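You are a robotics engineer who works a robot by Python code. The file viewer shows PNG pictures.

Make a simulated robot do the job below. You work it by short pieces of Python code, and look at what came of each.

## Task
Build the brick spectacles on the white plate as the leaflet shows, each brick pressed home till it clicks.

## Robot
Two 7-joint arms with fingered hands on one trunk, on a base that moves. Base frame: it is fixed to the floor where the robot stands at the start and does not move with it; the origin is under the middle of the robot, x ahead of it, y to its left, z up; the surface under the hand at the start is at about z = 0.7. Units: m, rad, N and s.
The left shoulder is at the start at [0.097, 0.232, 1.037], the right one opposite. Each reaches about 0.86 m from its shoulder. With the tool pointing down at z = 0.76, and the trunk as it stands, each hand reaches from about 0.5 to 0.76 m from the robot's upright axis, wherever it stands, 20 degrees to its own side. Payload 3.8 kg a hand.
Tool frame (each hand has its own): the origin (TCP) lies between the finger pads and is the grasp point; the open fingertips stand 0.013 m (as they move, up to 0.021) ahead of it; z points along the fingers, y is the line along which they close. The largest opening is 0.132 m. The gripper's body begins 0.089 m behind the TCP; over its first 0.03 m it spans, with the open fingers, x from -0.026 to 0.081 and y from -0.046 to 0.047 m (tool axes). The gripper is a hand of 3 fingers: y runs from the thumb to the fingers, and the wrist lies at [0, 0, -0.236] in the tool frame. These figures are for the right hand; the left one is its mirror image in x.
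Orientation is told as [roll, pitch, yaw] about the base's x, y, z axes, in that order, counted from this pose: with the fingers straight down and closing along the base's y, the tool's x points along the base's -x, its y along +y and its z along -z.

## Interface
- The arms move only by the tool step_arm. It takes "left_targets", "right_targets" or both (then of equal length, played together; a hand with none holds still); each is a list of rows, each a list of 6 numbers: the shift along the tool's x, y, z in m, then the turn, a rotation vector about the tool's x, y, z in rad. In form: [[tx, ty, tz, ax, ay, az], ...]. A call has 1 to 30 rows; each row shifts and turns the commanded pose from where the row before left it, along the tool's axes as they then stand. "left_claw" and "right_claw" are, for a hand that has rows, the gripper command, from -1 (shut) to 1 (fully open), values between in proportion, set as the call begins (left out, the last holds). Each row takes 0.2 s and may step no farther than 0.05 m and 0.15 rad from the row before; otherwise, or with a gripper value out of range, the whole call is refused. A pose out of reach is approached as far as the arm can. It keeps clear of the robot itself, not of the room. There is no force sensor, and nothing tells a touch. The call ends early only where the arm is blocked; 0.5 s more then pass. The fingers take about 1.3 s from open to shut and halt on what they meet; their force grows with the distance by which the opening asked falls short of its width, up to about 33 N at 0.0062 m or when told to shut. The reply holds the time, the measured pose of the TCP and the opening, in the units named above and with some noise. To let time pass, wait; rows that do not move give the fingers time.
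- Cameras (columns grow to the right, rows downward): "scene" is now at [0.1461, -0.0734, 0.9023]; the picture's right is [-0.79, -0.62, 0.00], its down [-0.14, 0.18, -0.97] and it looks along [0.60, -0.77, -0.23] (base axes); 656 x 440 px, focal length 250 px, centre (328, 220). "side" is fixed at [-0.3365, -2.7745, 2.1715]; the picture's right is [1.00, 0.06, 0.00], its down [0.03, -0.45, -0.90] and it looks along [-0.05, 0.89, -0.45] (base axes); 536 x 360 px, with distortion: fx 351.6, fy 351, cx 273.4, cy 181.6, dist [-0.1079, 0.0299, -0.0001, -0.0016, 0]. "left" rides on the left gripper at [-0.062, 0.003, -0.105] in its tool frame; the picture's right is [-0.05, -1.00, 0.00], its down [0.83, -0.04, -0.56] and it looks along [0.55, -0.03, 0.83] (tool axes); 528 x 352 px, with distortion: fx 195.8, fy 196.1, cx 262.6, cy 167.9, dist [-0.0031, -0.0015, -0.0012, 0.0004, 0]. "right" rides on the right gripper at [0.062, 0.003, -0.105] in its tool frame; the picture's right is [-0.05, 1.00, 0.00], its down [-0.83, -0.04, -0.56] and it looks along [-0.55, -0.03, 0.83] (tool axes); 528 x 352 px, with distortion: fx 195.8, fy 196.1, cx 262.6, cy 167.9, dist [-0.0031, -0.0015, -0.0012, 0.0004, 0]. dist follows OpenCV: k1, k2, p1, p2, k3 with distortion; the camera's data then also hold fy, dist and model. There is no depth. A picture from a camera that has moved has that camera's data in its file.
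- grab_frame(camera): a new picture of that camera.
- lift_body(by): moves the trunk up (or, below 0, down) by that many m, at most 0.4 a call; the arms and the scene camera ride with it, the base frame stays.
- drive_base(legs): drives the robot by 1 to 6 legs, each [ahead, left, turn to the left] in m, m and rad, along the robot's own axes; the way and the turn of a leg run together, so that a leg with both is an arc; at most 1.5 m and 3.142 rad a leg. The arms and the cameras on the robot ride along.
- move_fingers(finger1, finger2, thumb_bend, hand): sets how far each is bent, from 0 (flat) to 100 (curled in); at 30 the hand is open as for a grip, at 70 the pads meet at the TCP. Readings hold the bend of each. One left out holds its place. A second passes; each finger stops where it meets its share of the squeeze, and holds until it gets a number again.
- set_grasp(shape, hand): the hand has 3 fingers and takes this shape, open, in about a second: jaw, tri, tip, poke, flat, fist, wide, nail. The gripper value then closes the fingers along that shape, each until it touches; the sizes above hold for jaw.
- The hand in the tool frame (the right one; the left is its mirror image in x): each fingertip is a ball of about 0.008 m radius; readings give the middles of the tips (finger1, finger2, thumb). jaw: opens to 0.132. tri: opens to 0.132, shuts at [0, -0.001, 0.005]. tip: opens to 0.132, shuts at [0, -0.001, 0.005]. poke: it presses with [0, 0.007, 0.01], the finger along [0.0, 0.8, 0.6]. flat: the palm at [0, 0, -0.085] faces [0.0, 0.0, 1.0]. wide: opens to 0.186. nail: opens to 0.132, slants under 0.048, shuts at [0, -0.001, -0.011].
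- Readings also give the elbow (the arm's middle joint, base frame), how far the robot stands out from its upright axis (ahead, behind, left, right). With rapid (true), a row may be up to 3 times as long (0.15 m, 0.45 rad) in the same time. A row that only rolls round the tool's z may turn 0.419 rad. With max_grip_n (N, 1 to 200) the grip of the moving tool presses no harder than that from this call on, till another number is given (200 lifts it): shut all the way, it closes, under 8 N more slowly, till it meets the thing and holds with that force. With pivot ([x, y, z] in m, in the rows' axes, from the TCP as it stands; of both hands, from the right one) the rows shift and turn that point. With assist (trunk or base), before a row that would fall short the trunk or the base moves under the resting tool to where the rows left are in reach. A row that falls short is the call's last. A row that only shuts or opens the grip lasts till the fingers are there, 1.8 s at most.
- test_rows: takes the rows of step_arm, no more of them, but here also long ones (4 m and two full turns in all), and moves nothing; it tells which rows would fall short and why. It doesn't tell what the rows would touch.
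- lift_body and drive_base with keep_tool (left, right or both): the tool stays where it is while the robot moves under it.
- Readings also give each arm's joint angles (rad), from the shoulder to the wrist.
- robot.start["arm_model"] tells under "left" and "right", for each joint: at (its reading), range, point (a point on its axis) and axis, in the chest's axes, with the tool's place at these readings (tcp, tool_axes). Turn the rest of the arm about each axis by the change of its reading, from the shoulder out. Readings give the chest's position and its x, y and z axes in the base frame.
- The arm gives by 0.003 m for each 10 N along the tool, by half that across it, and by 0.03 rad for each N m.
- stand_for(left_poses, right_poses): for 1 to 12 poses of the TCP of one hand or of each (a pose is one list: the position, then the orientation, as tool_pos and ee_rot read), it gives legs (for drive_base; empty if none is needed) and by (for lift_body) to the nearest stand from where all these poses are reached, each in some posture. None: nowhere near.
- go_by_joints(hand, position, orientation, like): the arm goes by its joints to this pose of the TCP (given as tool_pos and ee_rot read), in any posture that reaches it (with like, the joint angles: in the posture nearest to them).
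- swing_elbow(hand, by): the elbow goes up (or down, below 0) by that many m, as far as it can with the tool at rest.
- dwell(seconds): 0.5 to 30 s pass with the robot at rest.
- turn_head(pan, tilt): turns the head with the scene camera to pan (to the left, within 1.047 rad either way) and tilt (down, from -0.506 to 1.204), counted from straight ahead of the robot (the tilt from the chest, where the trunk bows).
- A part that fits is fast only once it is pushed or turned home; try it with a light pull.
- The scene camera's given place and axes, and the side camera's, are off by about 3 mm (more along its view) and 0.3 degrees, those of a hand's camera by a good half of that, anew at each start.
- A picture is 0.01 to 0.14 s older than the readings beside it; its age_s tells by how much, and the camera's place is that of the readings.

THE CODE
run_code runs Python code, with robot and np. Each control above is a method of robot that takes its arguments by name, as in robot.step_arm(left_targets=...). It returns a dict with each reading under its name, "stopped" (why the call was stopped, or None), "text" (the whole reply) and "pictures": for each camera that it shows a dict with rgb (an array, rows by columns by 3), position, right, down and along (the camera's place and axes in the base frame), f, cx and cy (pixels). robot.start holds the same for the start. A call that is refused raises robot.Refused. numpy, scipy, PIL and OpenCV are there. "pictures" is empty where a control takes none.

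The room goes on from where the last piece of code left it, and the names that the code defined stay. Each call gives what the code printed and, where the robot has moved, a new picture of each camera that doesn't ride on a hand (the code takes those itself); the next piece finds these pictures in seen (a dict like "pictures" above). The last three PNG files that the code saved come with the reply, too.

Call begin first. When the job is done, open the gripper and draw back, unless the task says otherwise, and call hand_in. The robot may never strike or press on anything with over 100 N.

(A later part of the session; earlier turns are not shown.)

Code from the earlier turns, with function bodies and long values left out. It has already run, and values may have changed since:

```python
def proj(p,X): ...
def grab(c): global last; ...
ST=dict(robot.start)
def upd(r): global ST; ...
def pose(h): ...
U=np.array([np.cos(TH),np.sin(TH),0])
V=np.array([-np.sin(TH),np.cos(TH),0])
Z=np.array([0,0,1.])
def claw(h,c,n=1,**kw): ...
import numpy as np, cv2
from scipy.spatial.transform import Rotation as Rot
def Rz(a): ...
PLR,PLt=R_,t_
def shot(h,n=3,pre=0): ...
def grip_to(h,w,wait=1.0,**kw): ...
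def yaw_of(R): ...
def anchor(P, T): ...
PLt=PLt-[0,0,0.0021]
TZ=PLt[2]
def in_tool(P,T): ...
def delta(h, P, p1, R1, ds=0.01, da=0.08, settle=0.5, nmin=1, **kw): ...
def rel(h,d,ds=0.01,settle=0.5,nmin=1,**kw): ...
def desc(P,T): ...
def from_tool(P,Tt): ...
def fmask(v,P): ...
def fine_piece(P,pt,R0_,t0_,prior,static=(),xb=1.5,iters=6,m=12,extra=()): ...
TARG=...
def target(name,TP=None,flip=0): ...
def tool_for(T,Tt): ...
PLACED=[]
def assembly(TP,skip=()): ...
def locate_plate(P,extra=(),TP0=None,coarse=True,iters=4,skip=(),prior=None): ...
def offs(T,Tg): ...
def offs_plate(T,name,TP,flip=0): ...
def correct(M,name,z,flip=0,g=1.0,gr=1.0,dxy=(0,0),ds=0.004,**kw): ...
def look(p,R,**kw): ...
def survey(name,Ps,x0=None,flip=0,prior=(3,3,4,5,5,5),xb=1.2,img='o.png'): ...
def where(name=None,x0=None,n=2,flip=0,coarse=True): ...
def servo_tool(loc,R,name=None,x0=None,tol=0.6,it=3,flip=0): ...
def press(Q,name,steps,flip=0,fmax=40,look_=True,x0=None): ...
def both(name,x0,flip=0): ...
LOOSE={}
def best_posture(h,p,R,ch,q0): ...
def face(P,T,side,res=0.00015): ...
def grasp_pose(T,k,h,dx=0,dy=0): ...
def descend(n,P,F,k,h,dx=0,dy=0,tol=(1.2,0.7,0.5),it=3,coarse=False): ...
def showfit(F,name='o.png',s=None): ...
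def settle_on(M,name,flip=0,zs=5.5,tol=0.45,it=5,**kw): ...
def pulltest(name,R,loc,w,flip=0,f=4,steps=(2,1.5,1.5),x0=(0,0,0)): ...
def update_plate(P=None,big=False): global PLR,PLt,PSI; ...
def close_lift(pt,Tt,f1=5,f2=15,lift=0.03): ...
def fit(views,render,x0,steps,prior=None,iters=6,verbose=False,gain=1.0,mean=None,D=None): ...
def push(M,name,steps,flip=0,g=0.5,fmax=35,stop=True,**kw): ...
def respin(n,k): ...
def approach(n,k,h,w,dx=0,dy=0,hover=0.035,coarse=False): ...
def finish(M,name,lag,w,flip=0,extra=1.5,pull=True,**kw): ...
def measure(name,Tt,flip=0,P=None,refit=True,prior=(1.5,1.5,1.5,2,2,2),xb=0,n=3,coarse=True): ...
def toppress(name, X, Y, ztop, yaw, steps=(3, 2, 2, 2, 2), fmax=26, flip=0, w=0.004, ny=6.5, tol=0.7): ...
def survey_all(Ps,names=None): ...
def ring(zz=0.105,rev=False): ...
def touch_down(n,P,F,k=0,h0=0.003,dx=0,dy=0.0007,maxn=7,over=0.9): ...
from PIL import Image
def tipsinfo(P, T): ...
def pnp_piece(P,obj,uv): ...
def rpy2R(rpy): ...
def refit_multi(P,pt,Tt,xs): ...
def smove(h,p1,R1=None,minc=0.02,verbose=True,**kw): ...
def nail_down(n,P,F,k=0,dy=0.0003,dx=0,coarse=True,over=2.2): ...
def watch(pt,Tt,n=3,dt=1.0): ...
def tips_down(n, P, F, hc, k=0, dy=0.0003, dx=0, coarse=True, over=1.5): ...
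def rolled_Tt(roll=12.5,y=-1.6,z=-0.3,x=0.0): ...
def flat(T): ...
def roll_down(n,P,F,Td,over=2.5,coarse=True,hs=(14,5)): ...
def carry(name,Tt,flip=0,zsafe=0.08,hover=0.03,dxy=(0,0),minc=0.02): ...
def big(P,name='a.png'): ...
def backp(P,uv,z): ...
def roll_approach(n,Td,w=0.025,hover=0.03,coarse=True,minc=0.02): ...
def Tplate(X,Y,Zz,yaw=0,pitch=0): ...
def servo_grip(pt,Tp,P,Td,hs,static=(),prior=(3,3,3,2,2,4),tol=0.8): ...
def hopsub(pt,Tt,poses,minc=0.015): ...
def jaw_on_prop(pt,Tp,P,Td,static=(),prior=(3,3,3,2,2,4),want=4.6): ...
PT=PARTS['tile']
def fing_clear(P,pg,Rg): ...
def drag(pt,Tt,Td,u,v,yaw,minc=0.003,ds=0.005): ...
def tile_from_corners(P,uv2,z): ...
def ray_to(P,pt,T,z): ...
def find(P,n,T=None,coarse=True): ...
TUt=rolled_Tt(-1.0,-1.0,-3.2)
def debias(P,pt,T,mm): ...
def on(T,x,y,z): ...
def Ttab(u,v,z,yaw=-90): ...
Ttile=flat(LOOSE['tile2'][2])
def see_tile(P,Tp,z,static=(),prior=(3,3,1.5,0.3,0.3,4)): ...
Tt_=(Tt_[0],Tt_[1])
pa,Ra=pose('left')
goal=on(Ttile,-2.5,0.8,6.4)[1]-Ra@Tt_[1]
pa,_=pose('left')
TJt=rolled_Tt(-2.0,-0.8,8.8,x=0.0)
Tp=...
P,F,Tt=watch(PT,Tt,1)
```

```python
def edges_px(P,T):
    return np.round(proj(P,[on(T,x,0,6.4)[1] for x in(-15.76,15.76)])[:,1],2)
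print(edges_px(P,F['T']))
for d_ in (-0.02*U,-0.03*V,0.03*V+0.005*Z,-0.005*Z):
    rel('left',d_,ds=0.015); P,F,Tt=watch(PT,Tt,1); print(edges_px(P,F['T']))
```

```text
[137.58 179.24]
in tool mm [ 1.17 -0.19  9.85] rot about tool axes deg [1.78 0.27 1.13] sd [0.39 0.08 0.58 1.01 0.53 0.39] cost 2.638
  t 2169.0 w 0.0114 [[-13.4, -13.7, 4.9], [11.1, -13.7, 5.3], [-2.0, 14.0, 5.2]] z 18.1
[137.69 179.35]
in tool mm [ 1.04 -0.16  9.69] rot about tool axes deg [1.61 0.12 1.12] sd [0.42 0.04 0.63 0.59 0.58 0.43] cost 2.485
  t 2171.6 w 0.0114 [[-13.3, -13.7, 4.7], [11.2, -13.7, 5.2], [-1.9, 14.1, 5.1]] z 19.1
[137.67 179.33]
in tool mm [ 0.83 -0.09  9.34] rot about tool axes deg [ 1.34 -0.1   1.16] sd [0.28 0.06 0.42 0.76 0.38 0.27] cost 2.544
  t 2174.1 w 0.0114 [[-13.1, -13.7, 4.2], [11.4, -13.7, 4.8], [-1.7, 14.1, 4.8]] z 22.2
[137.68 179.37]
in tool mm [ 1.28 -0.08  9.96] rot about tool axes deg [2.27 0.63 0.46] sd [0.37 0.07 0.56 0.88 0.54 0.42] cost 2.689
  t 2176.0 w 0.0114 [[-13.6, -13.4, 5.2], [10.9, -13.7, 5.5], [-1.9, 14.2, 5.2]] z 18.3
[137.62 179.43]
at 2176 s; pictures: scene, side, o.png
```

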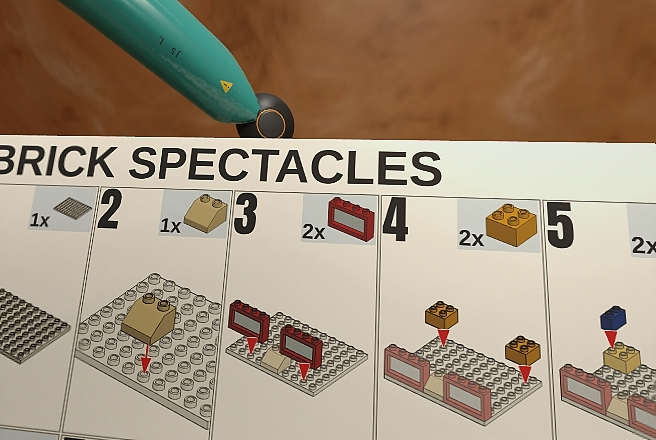

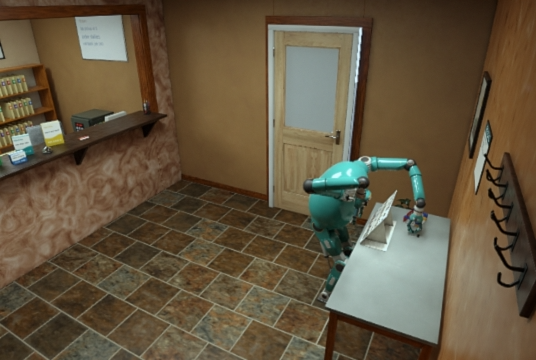

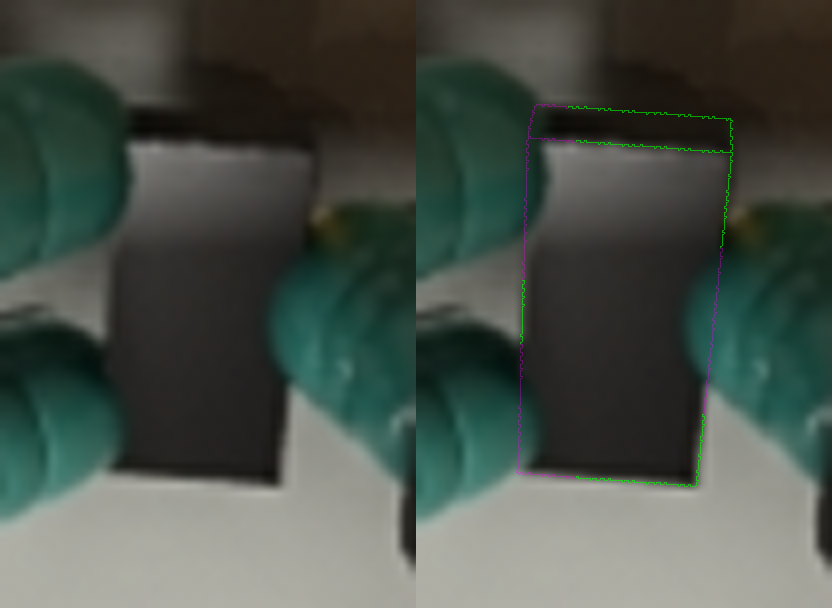

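```python
TILEZ=[0.0091]
_measure0=measure if '_measure0' not in globals() else _measure0
def fixz(P,T,z):
    c=T[1]+T[0][:,2]*0.0064; d=c-np.array(P['position']); tz=P['tR'][:,2]
    return T[0],T[1]+d*(z-(T[1]-P['tp'])@tz)/(d@tz)
def measure(name,Tt,flip=0,P=None,n=3,**kw):
    if TARG[name][0]!='tile': return _measure0(name,Tt,flip,P=P,n=n,**kw)
    P=P or shot('left',n); T=from_tool(P,Tt)
    FP=locate_plate(P,[(PT,*T)]); TP=FP['T']; M=dict(P=P,FP=FP,TP=TP)
    F=fine_piece(P,PT,*debias(P,PT,T,-0.6),prior=(1.0,1.0,0.6,1.0,0.5,1.5),static=assembly(TP),xb=0); M['F']=F; raw=in_tool(P,F['T'])[1][2]*1000
    T=fixz(P,F['T'],TILEZ[0]); M['T']=T; M['Tt']=in_tool(P,T); M['d'],M['e']=offs_plate(T,name,TP,flip)
    print('off XYZ',np.round(M['d'],2),'rot',np.round(M['e'],2),'| plate',np.round(offs(TP,(PLR,PLt))[0],1),FP['cost'],'|',desc(P,T),'raw z',round(raw,2),'px',edges_px(P,T),F['cost'])
    return M
Tt=in_tool(P,fixz(P,F['T'],0.0091)); Tt=(Rot.from_rotvec(np.radians([1.7,0.2,1.0])).as_matrix()@np.diag([1.,-1,-1]),Tt[1]); print(desc(P,from_tool(P,Tt)))
carry('tileL',Tt,zsafe=0.082,hover=0.022)
M=measure('tileL',Tt); showfit(M['F']); big(M['P']); print(M['P']['w'])
```

```text
in tool mm [ 0.75 -0.05  9.1 ] rot about tool axes deg [1.7 0.2 1. ]
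left at [ 0.296  -0.0984  0.7927] err mm [0.7 2.1 1.4] rad 0.008 q [ 2.06  1.48 -2.12  1.81 -1.38  0.99  0.33] clr 0.126
left at [ 0.2953 -0.1018  0.7761] err mm [-1.3 -0.7 -0. ] rad 0.004 q [ 2.02  1.46 -2.12  1.8  -1.4   0.94  0.34] clr 0.123
off XYZ [ 1.35  0.89 22.66] rot [ 0.64 -0.25  0.31] | plate [ 0.1 -1.5 -0.6] 3.359 | in tool mm [ 0.76 -0.17  9.1 ] rot about tool axes deg [2.02 0.43 0.6 ] raw z 9.65 px [137.53 179.57] 3.596
0.0114
at 2186 s; pictures: scene, side, o.png, a.png
```

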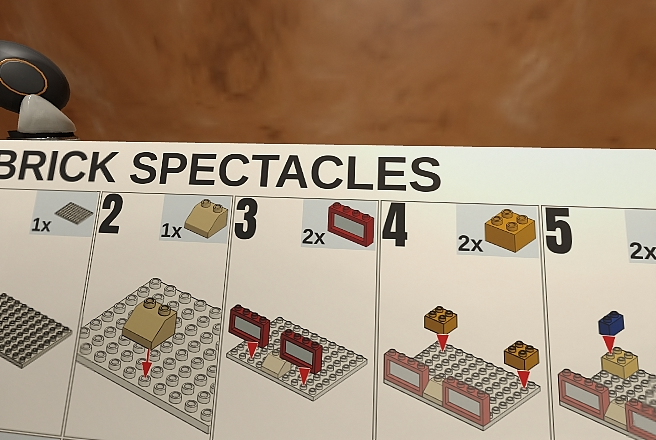

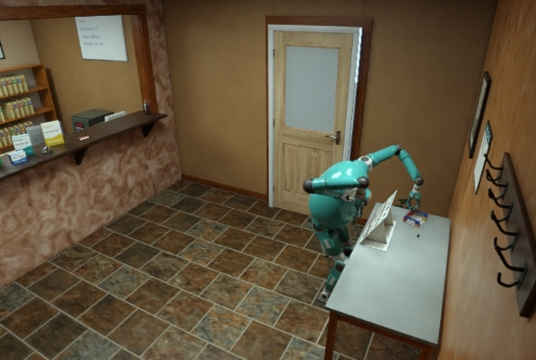

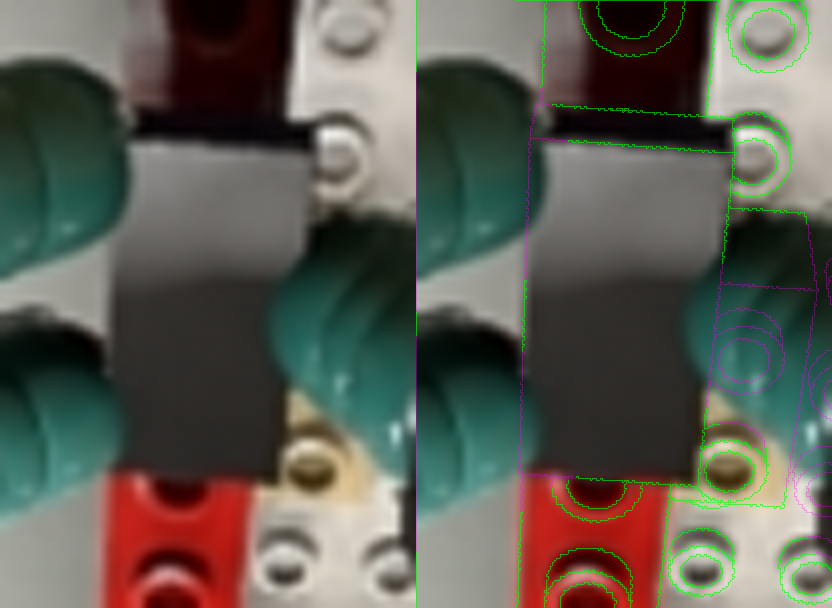

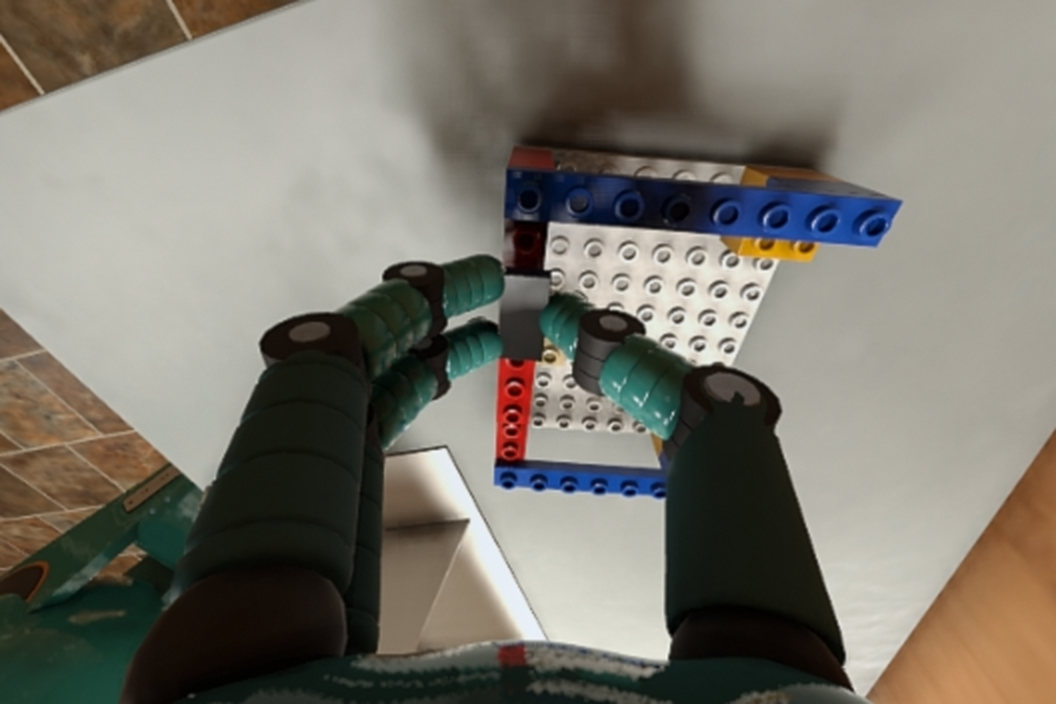

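```python
ims=[]
for pan,tilt in [(0.35,0.75),(-0.25,0.75)]:
    upd(robot.turn_head(pan=pan,tilt=tilt)); S=grab('scene'); ims.append(S['rgb'])
Image.fromarray(ims[0]).resize((1312,880),Image.LANCZOS).save('a.png'); Image.fromarray(ims[1]).resize((1312,880),Image.LANCZOS).save('b.png')
print(ST['left_width'])
```

```text
0.0114
at 2188 s; pictures: scene, side, a.png, b.png
```

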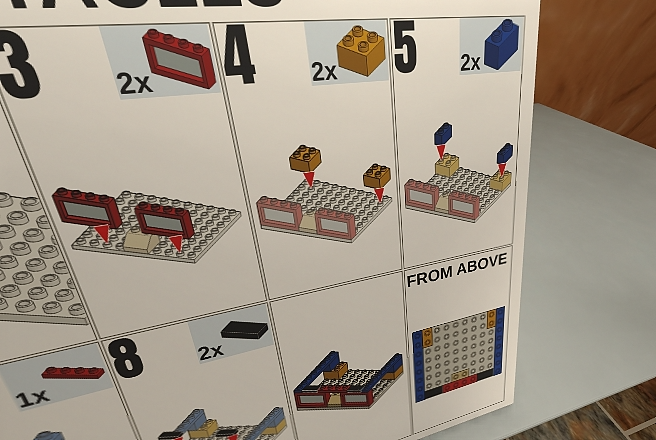

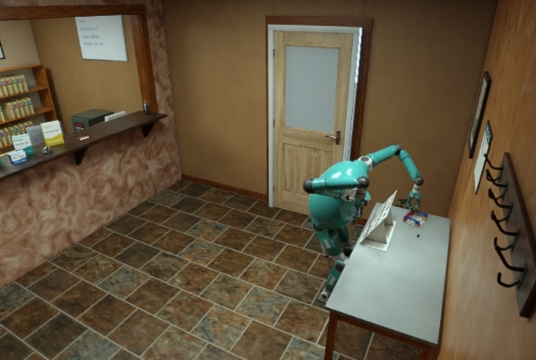

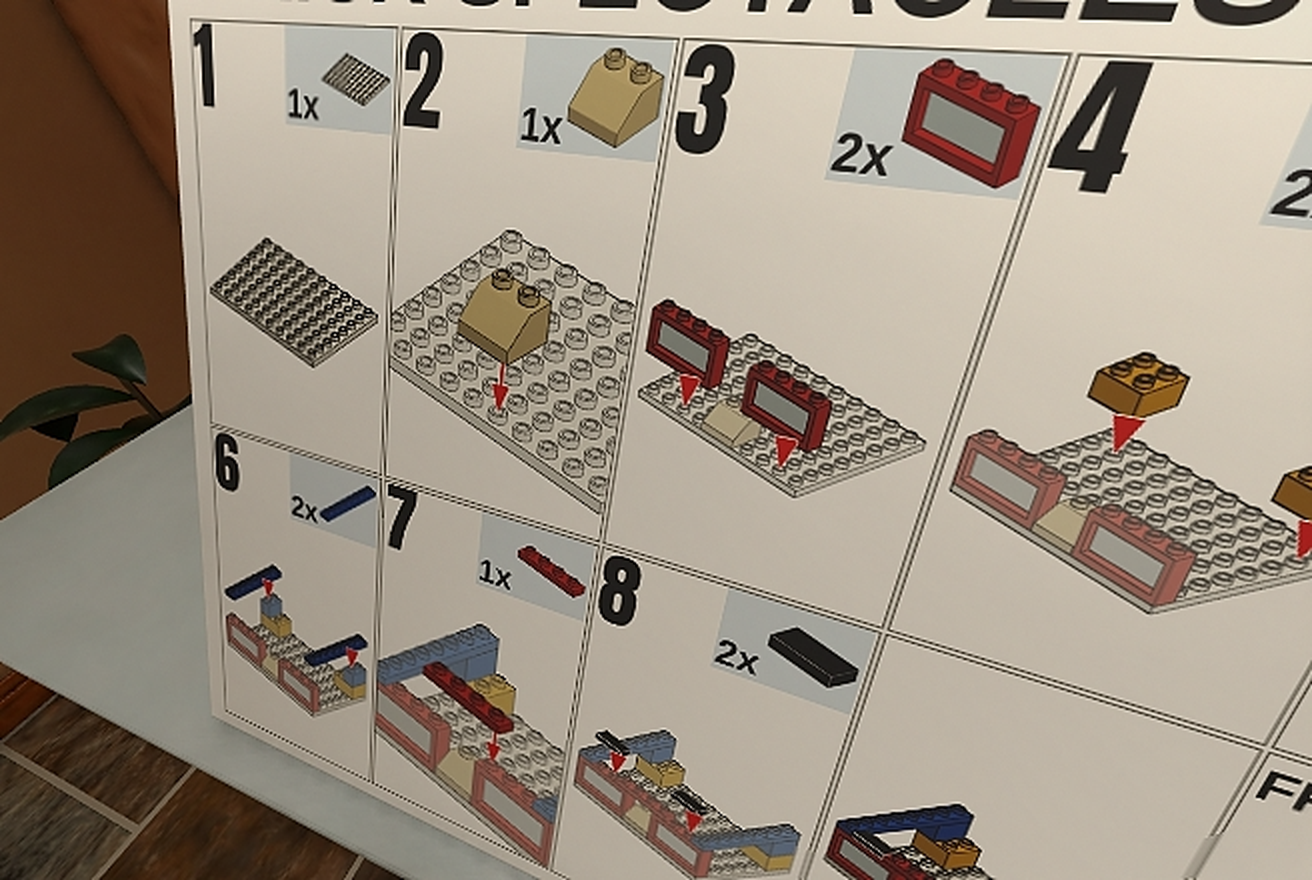

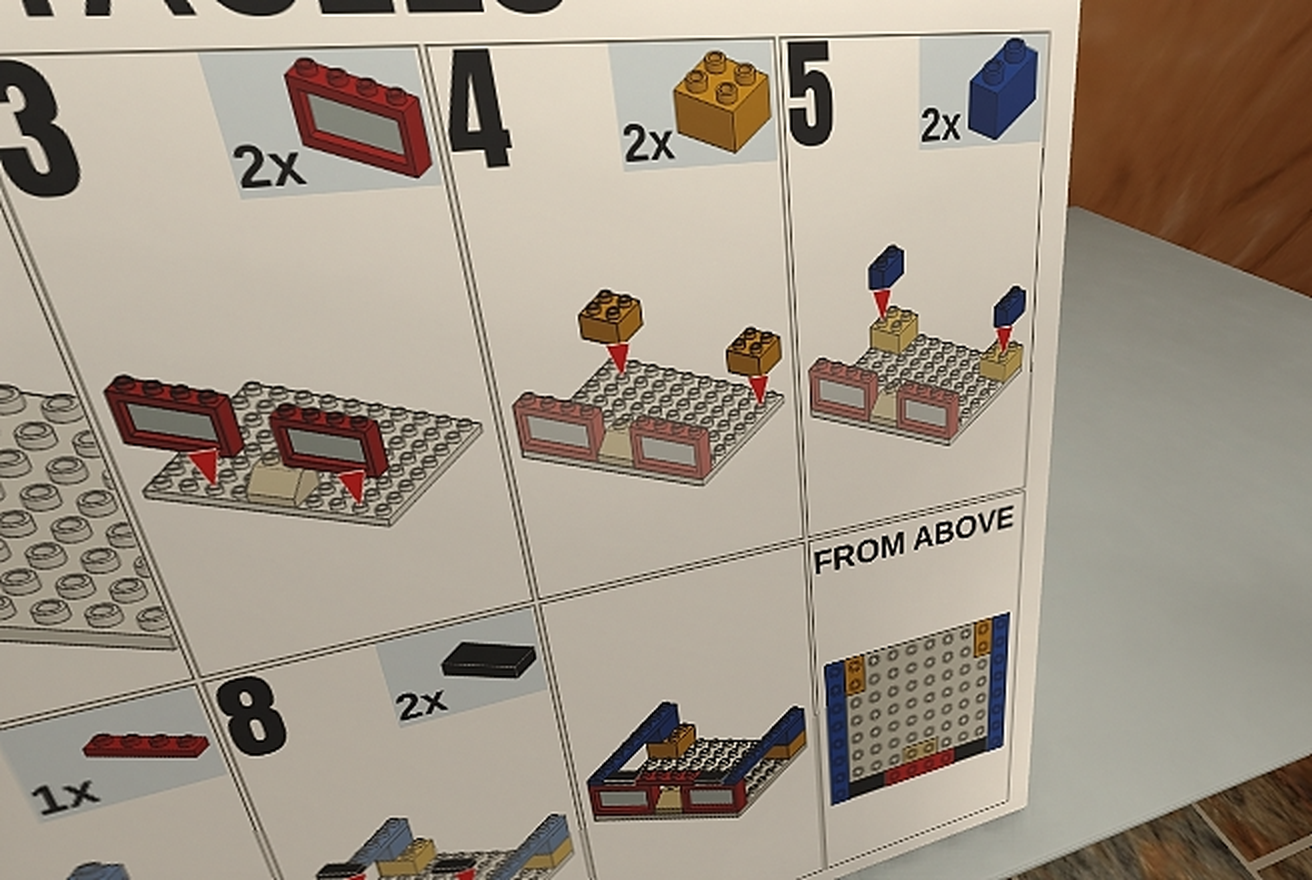

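```python
TARG['tileL']=('tile',-48,-56,44.8,0); TARG['tileR']=('tile',48,-56,44.8,0)
M=measure('tileL',M['Tt']); correct(M,'tileL',13,gr=0.7); M=measure('tileL',M['Tt'])
M=settle_on(M,'tileL',zs=8.3,tol=0.25,it=7); showfit(M['F']); big(M['P'])
```

```text
off XYZ [ 9.37  0.94 22.66] rot [ 1.06 -0.35  0.39] | plate [ 0.1 -1.5 -0.6] 3.309 | in tool mm [ 0.77 -0.21  9.1 ] rot about tool axes deg [2.45 0.55 0.54] raw z 9.74 px [137.5  179.59] 3.529
off XYZ [ 0.67  0.82 12.47] rot [ 0.46 -0.22  0.15] | plate [ 0.3 -1.9  0.5] 3.455 | in tool mm [ 0.82 -0.33  9.1 ] rot about tool axes deg [2.48 0.83 0.33] raw z 9.55 px [137.48 179.69] 3.554
off XYZ [0.21 0.31 8.59] rot [-0.13 -0.46  0.26] | plate [ 0.7 -0.7 -0.6] 3.351 | in tool mm [ 0.83 -0.34  9.1 ] rot about tool axes deg [2.39 1.02 0.19] raw z 9.61 px [137.43 179.73] 3.769
off XYZ [ 0.01 -0.74  8.63] rot [-0.2  -0.    0.28] | plate [0.1 0.3 0.2] 3.419 | in tool mm [ 0.81 -0.35  9.1 ] rot about tool axes deg [2.34 1.08 0.19] raw z 9.71 px [137.38 179.71] 3.8
off XYZ [-0.91  0.12  7.6 ] rot [-0.45 -0.12 -0.42] | plate [ 1.3 -1.   1.4] 3.343 | in tool mm [ 0.86 -0.26  9.1 ] rot about tool axes deg [2.11 1.17 0.89] raw z 9.85 px [137.42 179.75] 3.685
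off XYZ [0.08 0.32 8.57] rot [-0.17 -0.15 -0.54] | plate [ 0.3 -1.4 -0.8] 3.32 | in tool mm [ 0.86 -0.25  9.1 ] rot about tool axes deg [1.89 1.24 1.  ] raw z 9.87 px [137.42 179.77] 3.525
off XYZ [0.12 0.33 8.57] rot [-0.26 -0.22 -0.6 ] | plate [ 0.4 -1.4 -0.8] 3.359 | in tool mm [ 0.89 -0.24  9.1 ] rot about tool axes deg [1.79 1.31 1.07] raw z 9.87 px [137.43 179.8 ] 3.563
off XYZ [0.17 0.34 7.54] rot [-0.49 -0.34 -0.16] | plate [ 1.5 -0.8  0.4] 3.38 | in tool mm [ 0.91 -0.23  9.1 ] rot about tool axes deg [1.55 1.41 1.13] raw z 9.8 px [137.43 179.84] 3.631
off XYZ [ 0.19 -0.48  8.52] rot [-0.18 -0.33 -0.09] | plate [ 0.2 -0.5  0.2] 3.38 | in tool mm [ 0.92 -0.2   9.1 ] rot about tool axes deg [1.38 1.42 1.05] raw z 9.86 px [137.43 179.85] 3.578
at 2211 s; pictures: scene, side, o.png, a.png
```

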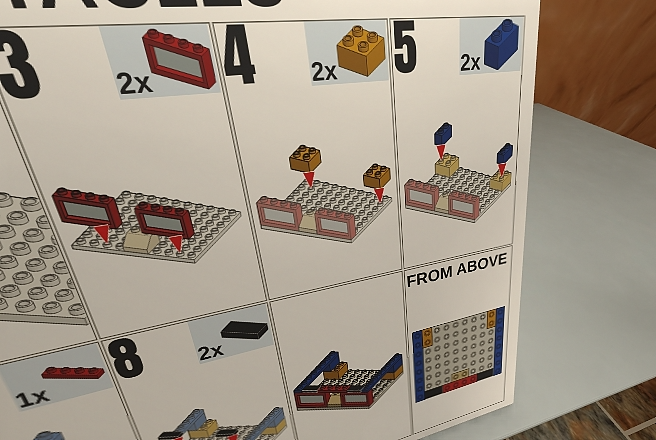

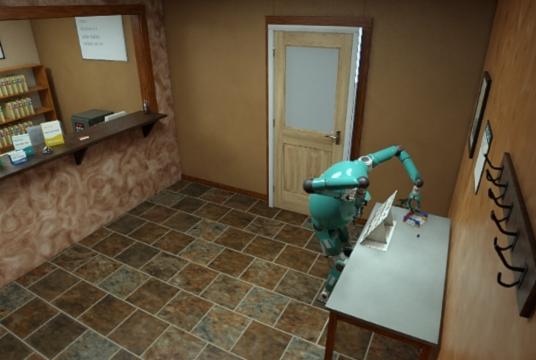

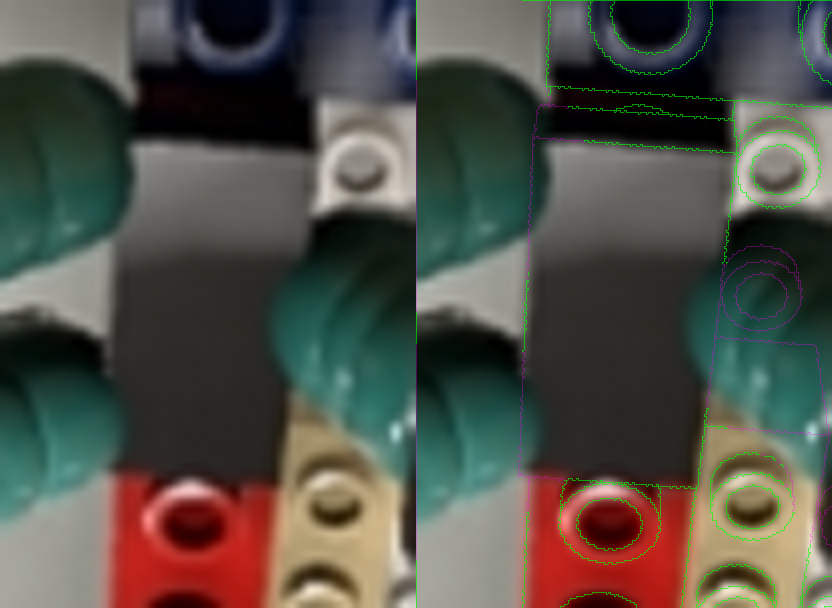

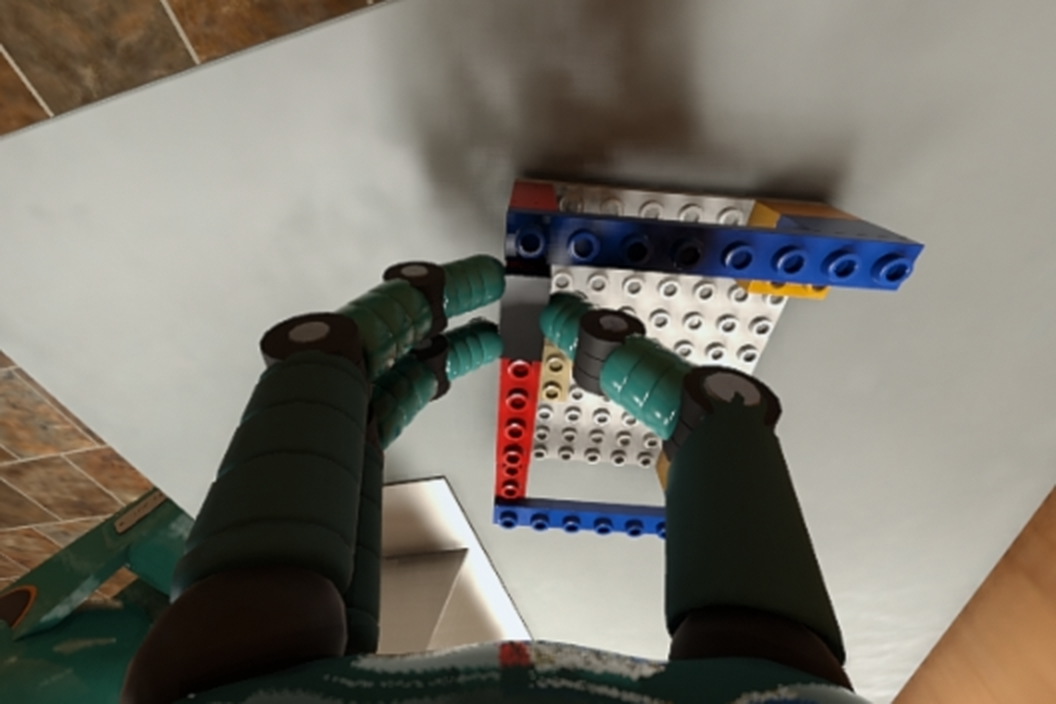

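```python
def push2(M,name,steps,g=0.5,fmax=14,z0=None,cmd=0,zlat=2.8):
    z0=PLR.T@(anchor(M['P'],M['TP'])['tp']-PLt)*1000 if z0 is None else z0; lag=0
    for s in steps:
        d=np.r_[-g*M['d'][:2]*(M['d'][2]>zlat),-s]*1e-3; r=rel('left',M['TP'][0]@d,ds=0.001); cmd+=s
        M=measure(name,M['Tt'],n=2); z=PLR.T@(anchor(M['P'],M['TP'])['tp']-PLt)*1000; lag=cmd+z[2]-z0[2]
        print('    cmd',round(cmd,1),'tool',np.round(z,2),'F~',round(lag/0.3,1))
        if r['stopped'] or lag/0.3>fmax or np.abs(M['d'][:2]).max()>1.8: break
    return M,lag,z0,cmd
M,lag,z0_,cmd_=push2(M,'tileL',[1,1,1,1,1,1,1],fmax=7); showfit(M['F'])
```

```text
off XYZ [ 0.2  -0.51  7.53] rot [-0.33 -0.42 -0.14] | plate [-0.1  0.2  0.2] 3.365 | in tool mm [ 0.91 -0.18  9.1 ] rot about tool axes deg [1.21 1.51 1.12] raw z 9.84 px [137.39 179.85] 3.658
    cmd 1 tool [-48.53 -56.46  61.45] F~ 0.0
off XYZ [ 0.23 -0.53  6.49] rot [-0.43 -0.4  -0.13] | plate [ 1.8 -1.2 -0.4] 3.332 | in tool mm [ 0.94 -0.17  9.1 ] rot about tool axes deg [1.09 1.49 1.12] raw z 9.81 px [137.44 179.88] 3.56
    cmd 2 tool [-48.53 -56.47  60.41] F~ -0.1
off XYZ [ 0.08 -0.03  5.43] rot [-0.64 -0.4  -0.03] | plate [ 1.1 -1.9 -0.5] 3.326 | in tool mm [ 0.93 -0.15  9.1 ] rot about tool axes deg [0.89 1.51 1.03] raw z 9.79 px [137.43 179.88] 3.642
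    cmd 3 tool [-48.68 -55.95  59.35] F~ -0.3
off XYZ [ 0.11 -0.06  4.41] rot [-0.96 -0.43 -0.13] | plate [-0.  -0.1  0.8] 3.424 | in tool mm [ 0.95 -0.12  9.1 ] rot about tool axes deg [0.57 1.54 1.12] raw z 9.75 px [137.45 179.91] 3.767
    cmd 4 tool [-48.66 -55.95  58.33] F~ -0.4
off XYZ [ 0.09 -0.16  3.44] rot [-0.98 -0.36 -0.29] | plate [ 1.2 -0.7 -0.6] 3.339 | in tool mm [ 0.93 -0.02  9.1 ] rot about tool axes deg [0.56 1.45 1.28] raw z 9.83 px [137.44 179.86] 3.575
    cmd 5 tool [-48.67 -55.95  57.36] F~ -0.3
off XYZ [ 0.5  -0.03  2.56] rot [-0.93 -0.3  -0.41] | plate [ 1.6  1.1 -0.3] 3.345 | in tool mm [0.96 0.16 9.1 ] rot about tool axes deg [0.65 1.37 1.63] raw z 9.72 px [137.51 179.87] 3.622
    cmd 6 tool [-48.29 -55.64  56.47] F~ 0.1
off XYZ [ 0.56 -0.07  2.08] rot [-0.79 -0.38 -0.1 ] | plate [-0.4 -0.1 -0.4] 3.377 | in tool mm [1.11 0.15 9.1 ] rot about tool axes deg [0.75 1.45 1.5 ] raw z 9.51 px [137.7  180.05] 3.501
    cmd 7 tool [-48.38 -55.7   55.99] F~ 1.8
at 2225 s; pictures: scene, side, o.png
```

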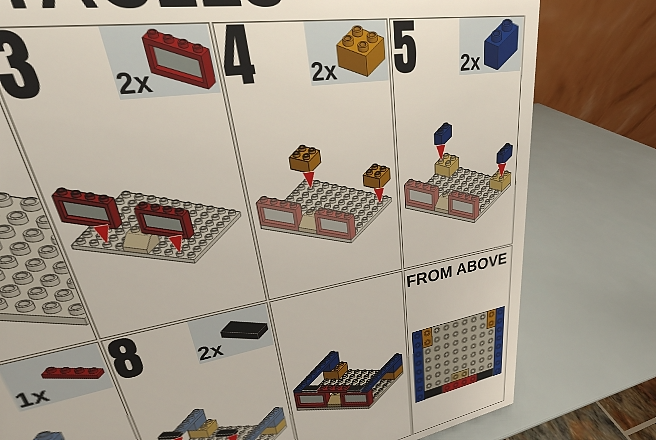

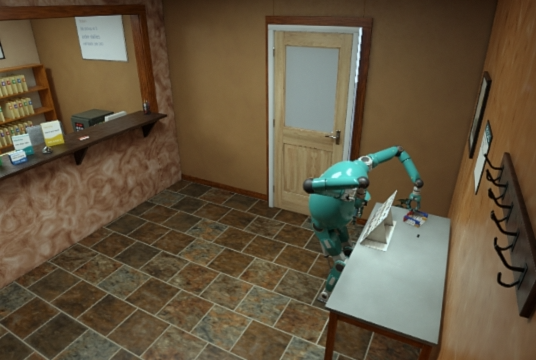

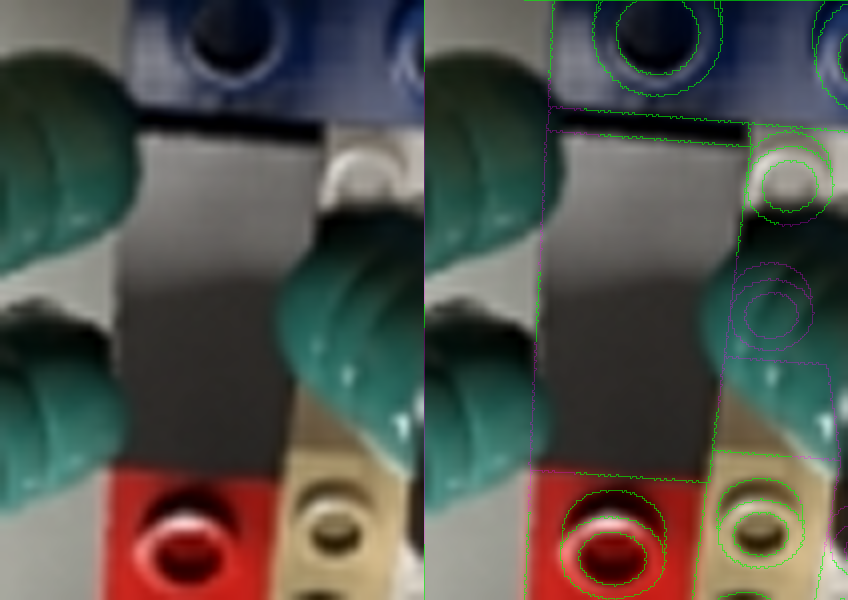

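```python
claw('left',-1,max_grip_n=22); upd(robot.dwell(seconds=0.5))
M,lag,z0_,cmd_=push2(M,'tileL',[1,1,1,1,1,1,1,1,1],fmax=15,z0=z0_,cmd=cmd_); showfit(M['F'])
```

```text
off XYZ [ 0.82 -0.07  1.57] rot [-0.71 -0.44 -0.16] | plate [-0.7 -0.8  0.2] 3.34 | in tool mm [1.27 0.07 9.1 ] rot about tool axes deg [0.83 1.52 1.32] raw z 9.6 px [137.93 180.25] 3.523
    cmd 8 tool [-48.28 -55.79  55.49] F~ 3.5
off XYZ [ 0.86 -0.03  1.41] rot [-0.66 -0.49 -0.2 ] | plate [-0.7 -0.8  0.2] 3.375 | in tool mm [1.3  0.08 9.1 ] rot about tool axes deg [0.88 1.58 1.34] raw z 9.5 px [137.96 180.3 ] 3.588
    cmd 9 tool [-48.27 -55.72  55.33] F~ 6.3
off XYZ [1.03 0.04 0.88] rot [-0.42 -0.47 -0.45] | plate [-1.3 -1.9  0.2] 3.374 | in tool mm [1.42 0.12 9.1 ] rot about tool axes deg [1.13 1.57 1.58] raw z 9.55 px [138.14 180.42] 3.471
    cmd 10 tool [-48.21 -55.62  54.8 ] F~ 7.9
few studs 9
off XYZ [ 0.3   0.02 -0.95] rot [-0.31 -0.81 -0.57] | plate [-0.7 -1.  -0.1] 3.807 | in tool mm [1.34 0.17 9.1 ] rot about tool axes deg [1.1  1.49 1.69] raw z 9.79 px [138.05 180.31] 3.718
    cmd 11 tool [-48.94 -55.61  52.96] F~ 5.1
few studs 9
off XYZ [ 1.01  0.1  -1.43] rot [-0.4  -0.5  -0.39] | plate [-0.5 -1.2 -0.5] 3.406 | in tool mm [1.4  0.15 9.1 ] rot about tool axes deg [1.12 1.65 1.51] raw z 9.79 px [138.07 180.4 ] 3.209
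    cmd 12 tool [-48.21 -55.54  52.49] F~ 6.8
off XYZ [ 1.19  0.04 -2.1 ] rot [-0.4  -0.42  0.15] | plate [ 0.  -0.4 -0.4] 3.421 | in tool mm [1.43 0.2  9.1 ] rot about tool axes deg [1.1  1.61 0.98] raw z 9.58 px [138.12 180.45] 3.335
    cmd 13 tool [-48.06 -55.54  51.82] F~ 8.0
few studs 9
off XYZ [ 1.41  0.06 -2.56] rot [-0.22 -0.43  0.45] | plate [ 0.1 -0.5 -0.4] 3.352 | in tool mm [1.69 0.1  9.1 ] rot about tool axes deg [1.18 1.62 0.63] raw z 9.35 px [138.51 180.76] 3.257
    cmd 14 tool [-48.1  -55.64  51.37] F~ 9.8
off XYZ [ 1.49  0.09 -2.73] rot [-0.29 -0.47  0.23] | plate [-0.  -0.5  0.3] 3.39 | in tool mm [1.8  0.19 9.1 ] rot about tool axes deg [1.19 1.66 0.86] raw z 9.48 px [138.66 180.88] 3.335
    cmd 15 tool [-48.13 -55.51  51.2 ] F~ 12.5
few studs 8
off XYZ [ 1.85  0.16 -3.69] rot [-0.19 -0.48  0.34] | plate [-0.3 -1.1  0.6] 3.384 | in tool mm [2.21 0.37 9.1 ] rot about tool axes deg [1.24 1.68 0.74] raw z 9.42 px [139.24 181.34] 3.255
    cmd 16 tool [-48.18 -55.28  50.24] F~ 12.7
at 2245 s; pictures: scene, side, o.png
```

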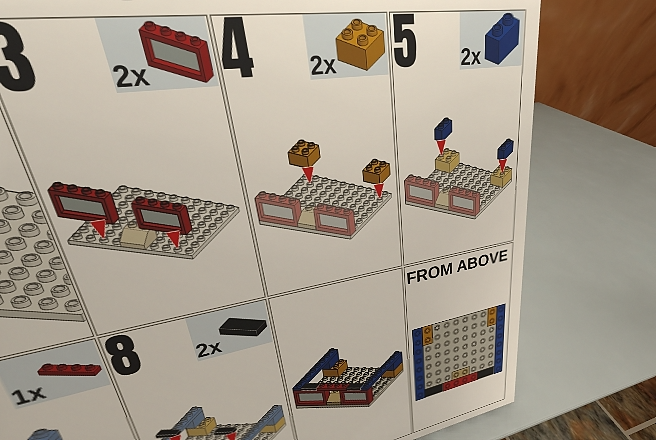

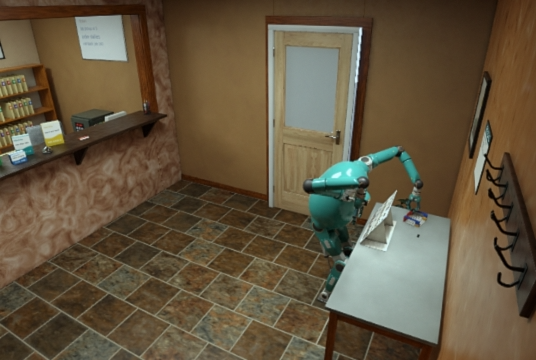

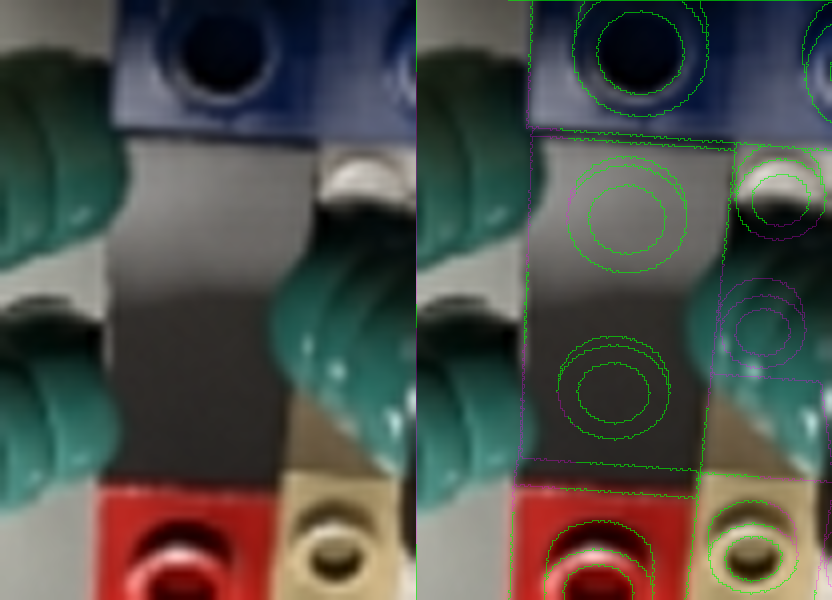

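```python
rel('left',[0,0,lag*1e-3],ds=0.002); grip_to('left',0.026,wait=1.0); rel('left',[0,0,0.03],ds=0.008)
PLACED.append('tileL'); FP=update_plate()
Pq=shot('left'); Fs=survey('tileL',[Pq],[0,0,0],xb=0,prior=(0.3,0.3,3,2,2,2)); big(Pq)
```

```text
plate moved [-1.3 -1.2 -0.1] [-0.17 -0.15  0.01] cost 3.487
plate [ 0.  0. -0.] [-0.16 -0.14  0.  ] 3.453
tileL off XYZ [ 0.16 -0.04 -1.98] rot [-1.22  2.75 -1.58] sd [0.05 0.1  0.17 0.64 0.47 0.55] 3.43
at 2253 s; pictures: scene, side, o.png, a.png
```

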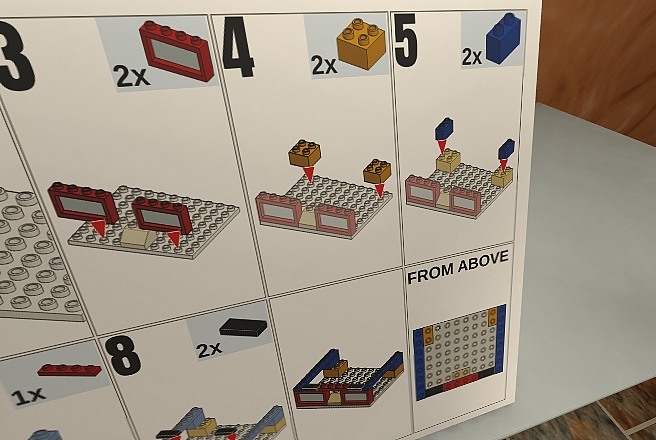

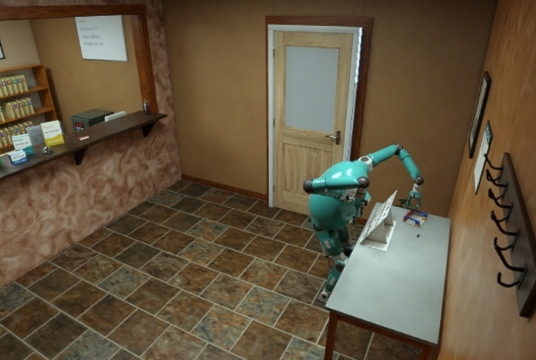

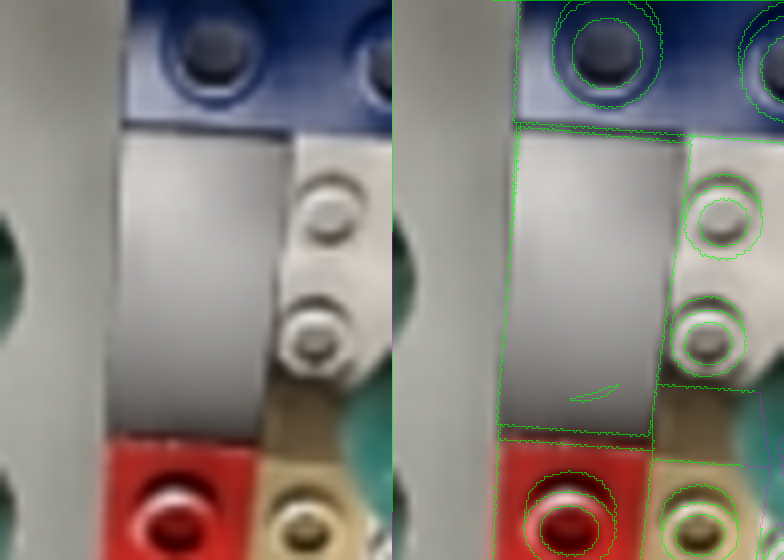

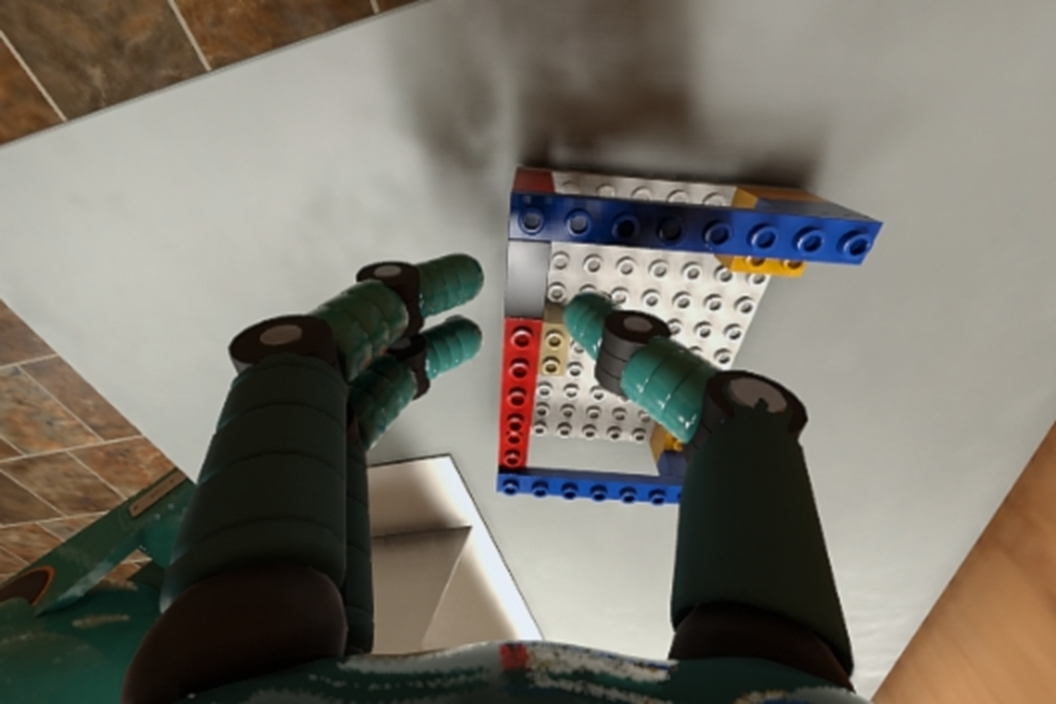

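```python
rel('left',[0,0,0.025],ds=0.01)
pg,Rg=tool_for(flat(LOOSE['tile2'][2]),TUt)
smove('left',np.r_[pg[:2],TZ+0.11],Rg,ds=0.025)
smove('left',np.r_[pg[:2],TZ+0.06],Rg,ds=0.015,verbose=False)
upd(robot.set_grasp(shape='nail',hand='left')); grip_to('left',0.026,wait=1.0)
smove('left',pg+0.025*Z,Rg,ds=0.012)
P=shot('left'); F=find(P,'tile2'); F=find(P,'tile2'); showfit(F,'o1.png')
P,F=roll_down('tile2',P,F,TUt,over=2.8,hs=(12,4))
```

```text
left at [ 0.3844 -0.3596  0.8093] err mm [ 0.  -0.1 -0.9] rad 0.005 q [ 2.14  0.81 -1.97  1.48 -1.2   1.06  0.92] clr 0.119
left at [ 0.3838 -0.358   0.7231] err mm [0.1 1.6 1.1] rad 0.004 q [ 1.99  0.71 -2.01  1.36 -1.25  0.94  0.9 ] clr 0.103
tile2 iou 0 at [ 0.3861 -0.3602  0.7002] -95.5 raw z -0.1 moved mm [ 0.5 -0.9  0. ] cost 2.595 | in tool mm [ 2.15 -2.79 22.93] rot about tool axes deg [1.04 0.1  3.32]
tile2 iou 0 at [ 0.3861 -0.3602  0.7002] -95.6 raw z -0.1 moved mm [-0.  0.  0.] cost 2.592 | in tool mm [ 2.15 -2.78 22.93] rot about tool axes deg [1.03 0.12 3.34]
tile2 iou 0 at [ 0.3877 -0.3604  0.7002] -95.9 raw z -0.8 moved mm [ 1.4 -0.8  0. ] cost 2.624 | in tool mm [-1.08 -0.22  8.52] rot about tool axes deg [1.14 0.05 0.61]
tile2 iou 0 at [ 0.3867 -0.3619  0.7002] -95.7 raw z -0.3 moved mm [-1.6 -1.   0. ] cost 2.612 | in tool mm [ 0.62 -1.5   8.86] rot about tool axes deg [ 0.81 -0.11 -0.51]
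tile2 iou 0 at [ 0.3882 -0.3607  0.7002] -95.7 raw z -1.1 moved mm [1.9 0.5 0. ] cost 2.45 | in tool mm [-1.11 -1.48  0.69] rot about tool axes deg [1.08 0.06 0.03]
tile2 iou 0 at [ 0.3864 -0.3612  0.7002] -95.8 raw z -0.4 moved mm [-1.9  0.3  0. ] cost 2.634 | in tool mm [ 0.08 -0.29  1.48] rot about tool axes deg [ 0.88 -0.33  0.12]
tile2 iou 0 at [ 0.386  -0.3597  0.7002] -95.6 raw z -1.1 moved mm [0.3 1.6 0. ] cost 2.413 | in tool mm [-0.29 -1.27 -2.94] rot about tool axes deg [ 0.89 -0.19 -0.07]
   over goal [-0.4 -0.1  0.3] w 0.0252 [[-10.9, -22.1, 8.2], [11.4, -22.0, 7.4], [0.3, 20.4, 8.7]]
tile2 iou 0 at [ 0.3879 -0.3615  0.7002] -95.8 raw z -0.2 moved mm [ 1.  -2.4  0. ] cost 2.4 | in tool mm [ 0.22 -0.83 -2.83] rot about tool axes deg [ 0.7  -0.25  0.11]
   over goal [0.3 0.1 0.4] w 0.0258 [[-11.3, -21.8, 8.2], [11.0, -21.5, 7.5], [-0.3, 20.8, 8.8]]
tile2 iou 0 at [ 0.3868 -0.3608  0.7002] -95.8 raw z -0.2 moved mm [-0.7  1.   0. ] cost 2.369 | in tool mm [ 0.17 -0.58 -2.82] rot about tool axes deg [ 0.63 -0.12  0.04]
   over goal [ 0.5 -0.1  0.4] w 0.0266 [[-11.3, -21.5, 8.2], [11.0, -21.3, 7.4], [-0.5, 21.0, 8.9]]
at 2286 s; pictures: scene, side, o1.png, o.png
```

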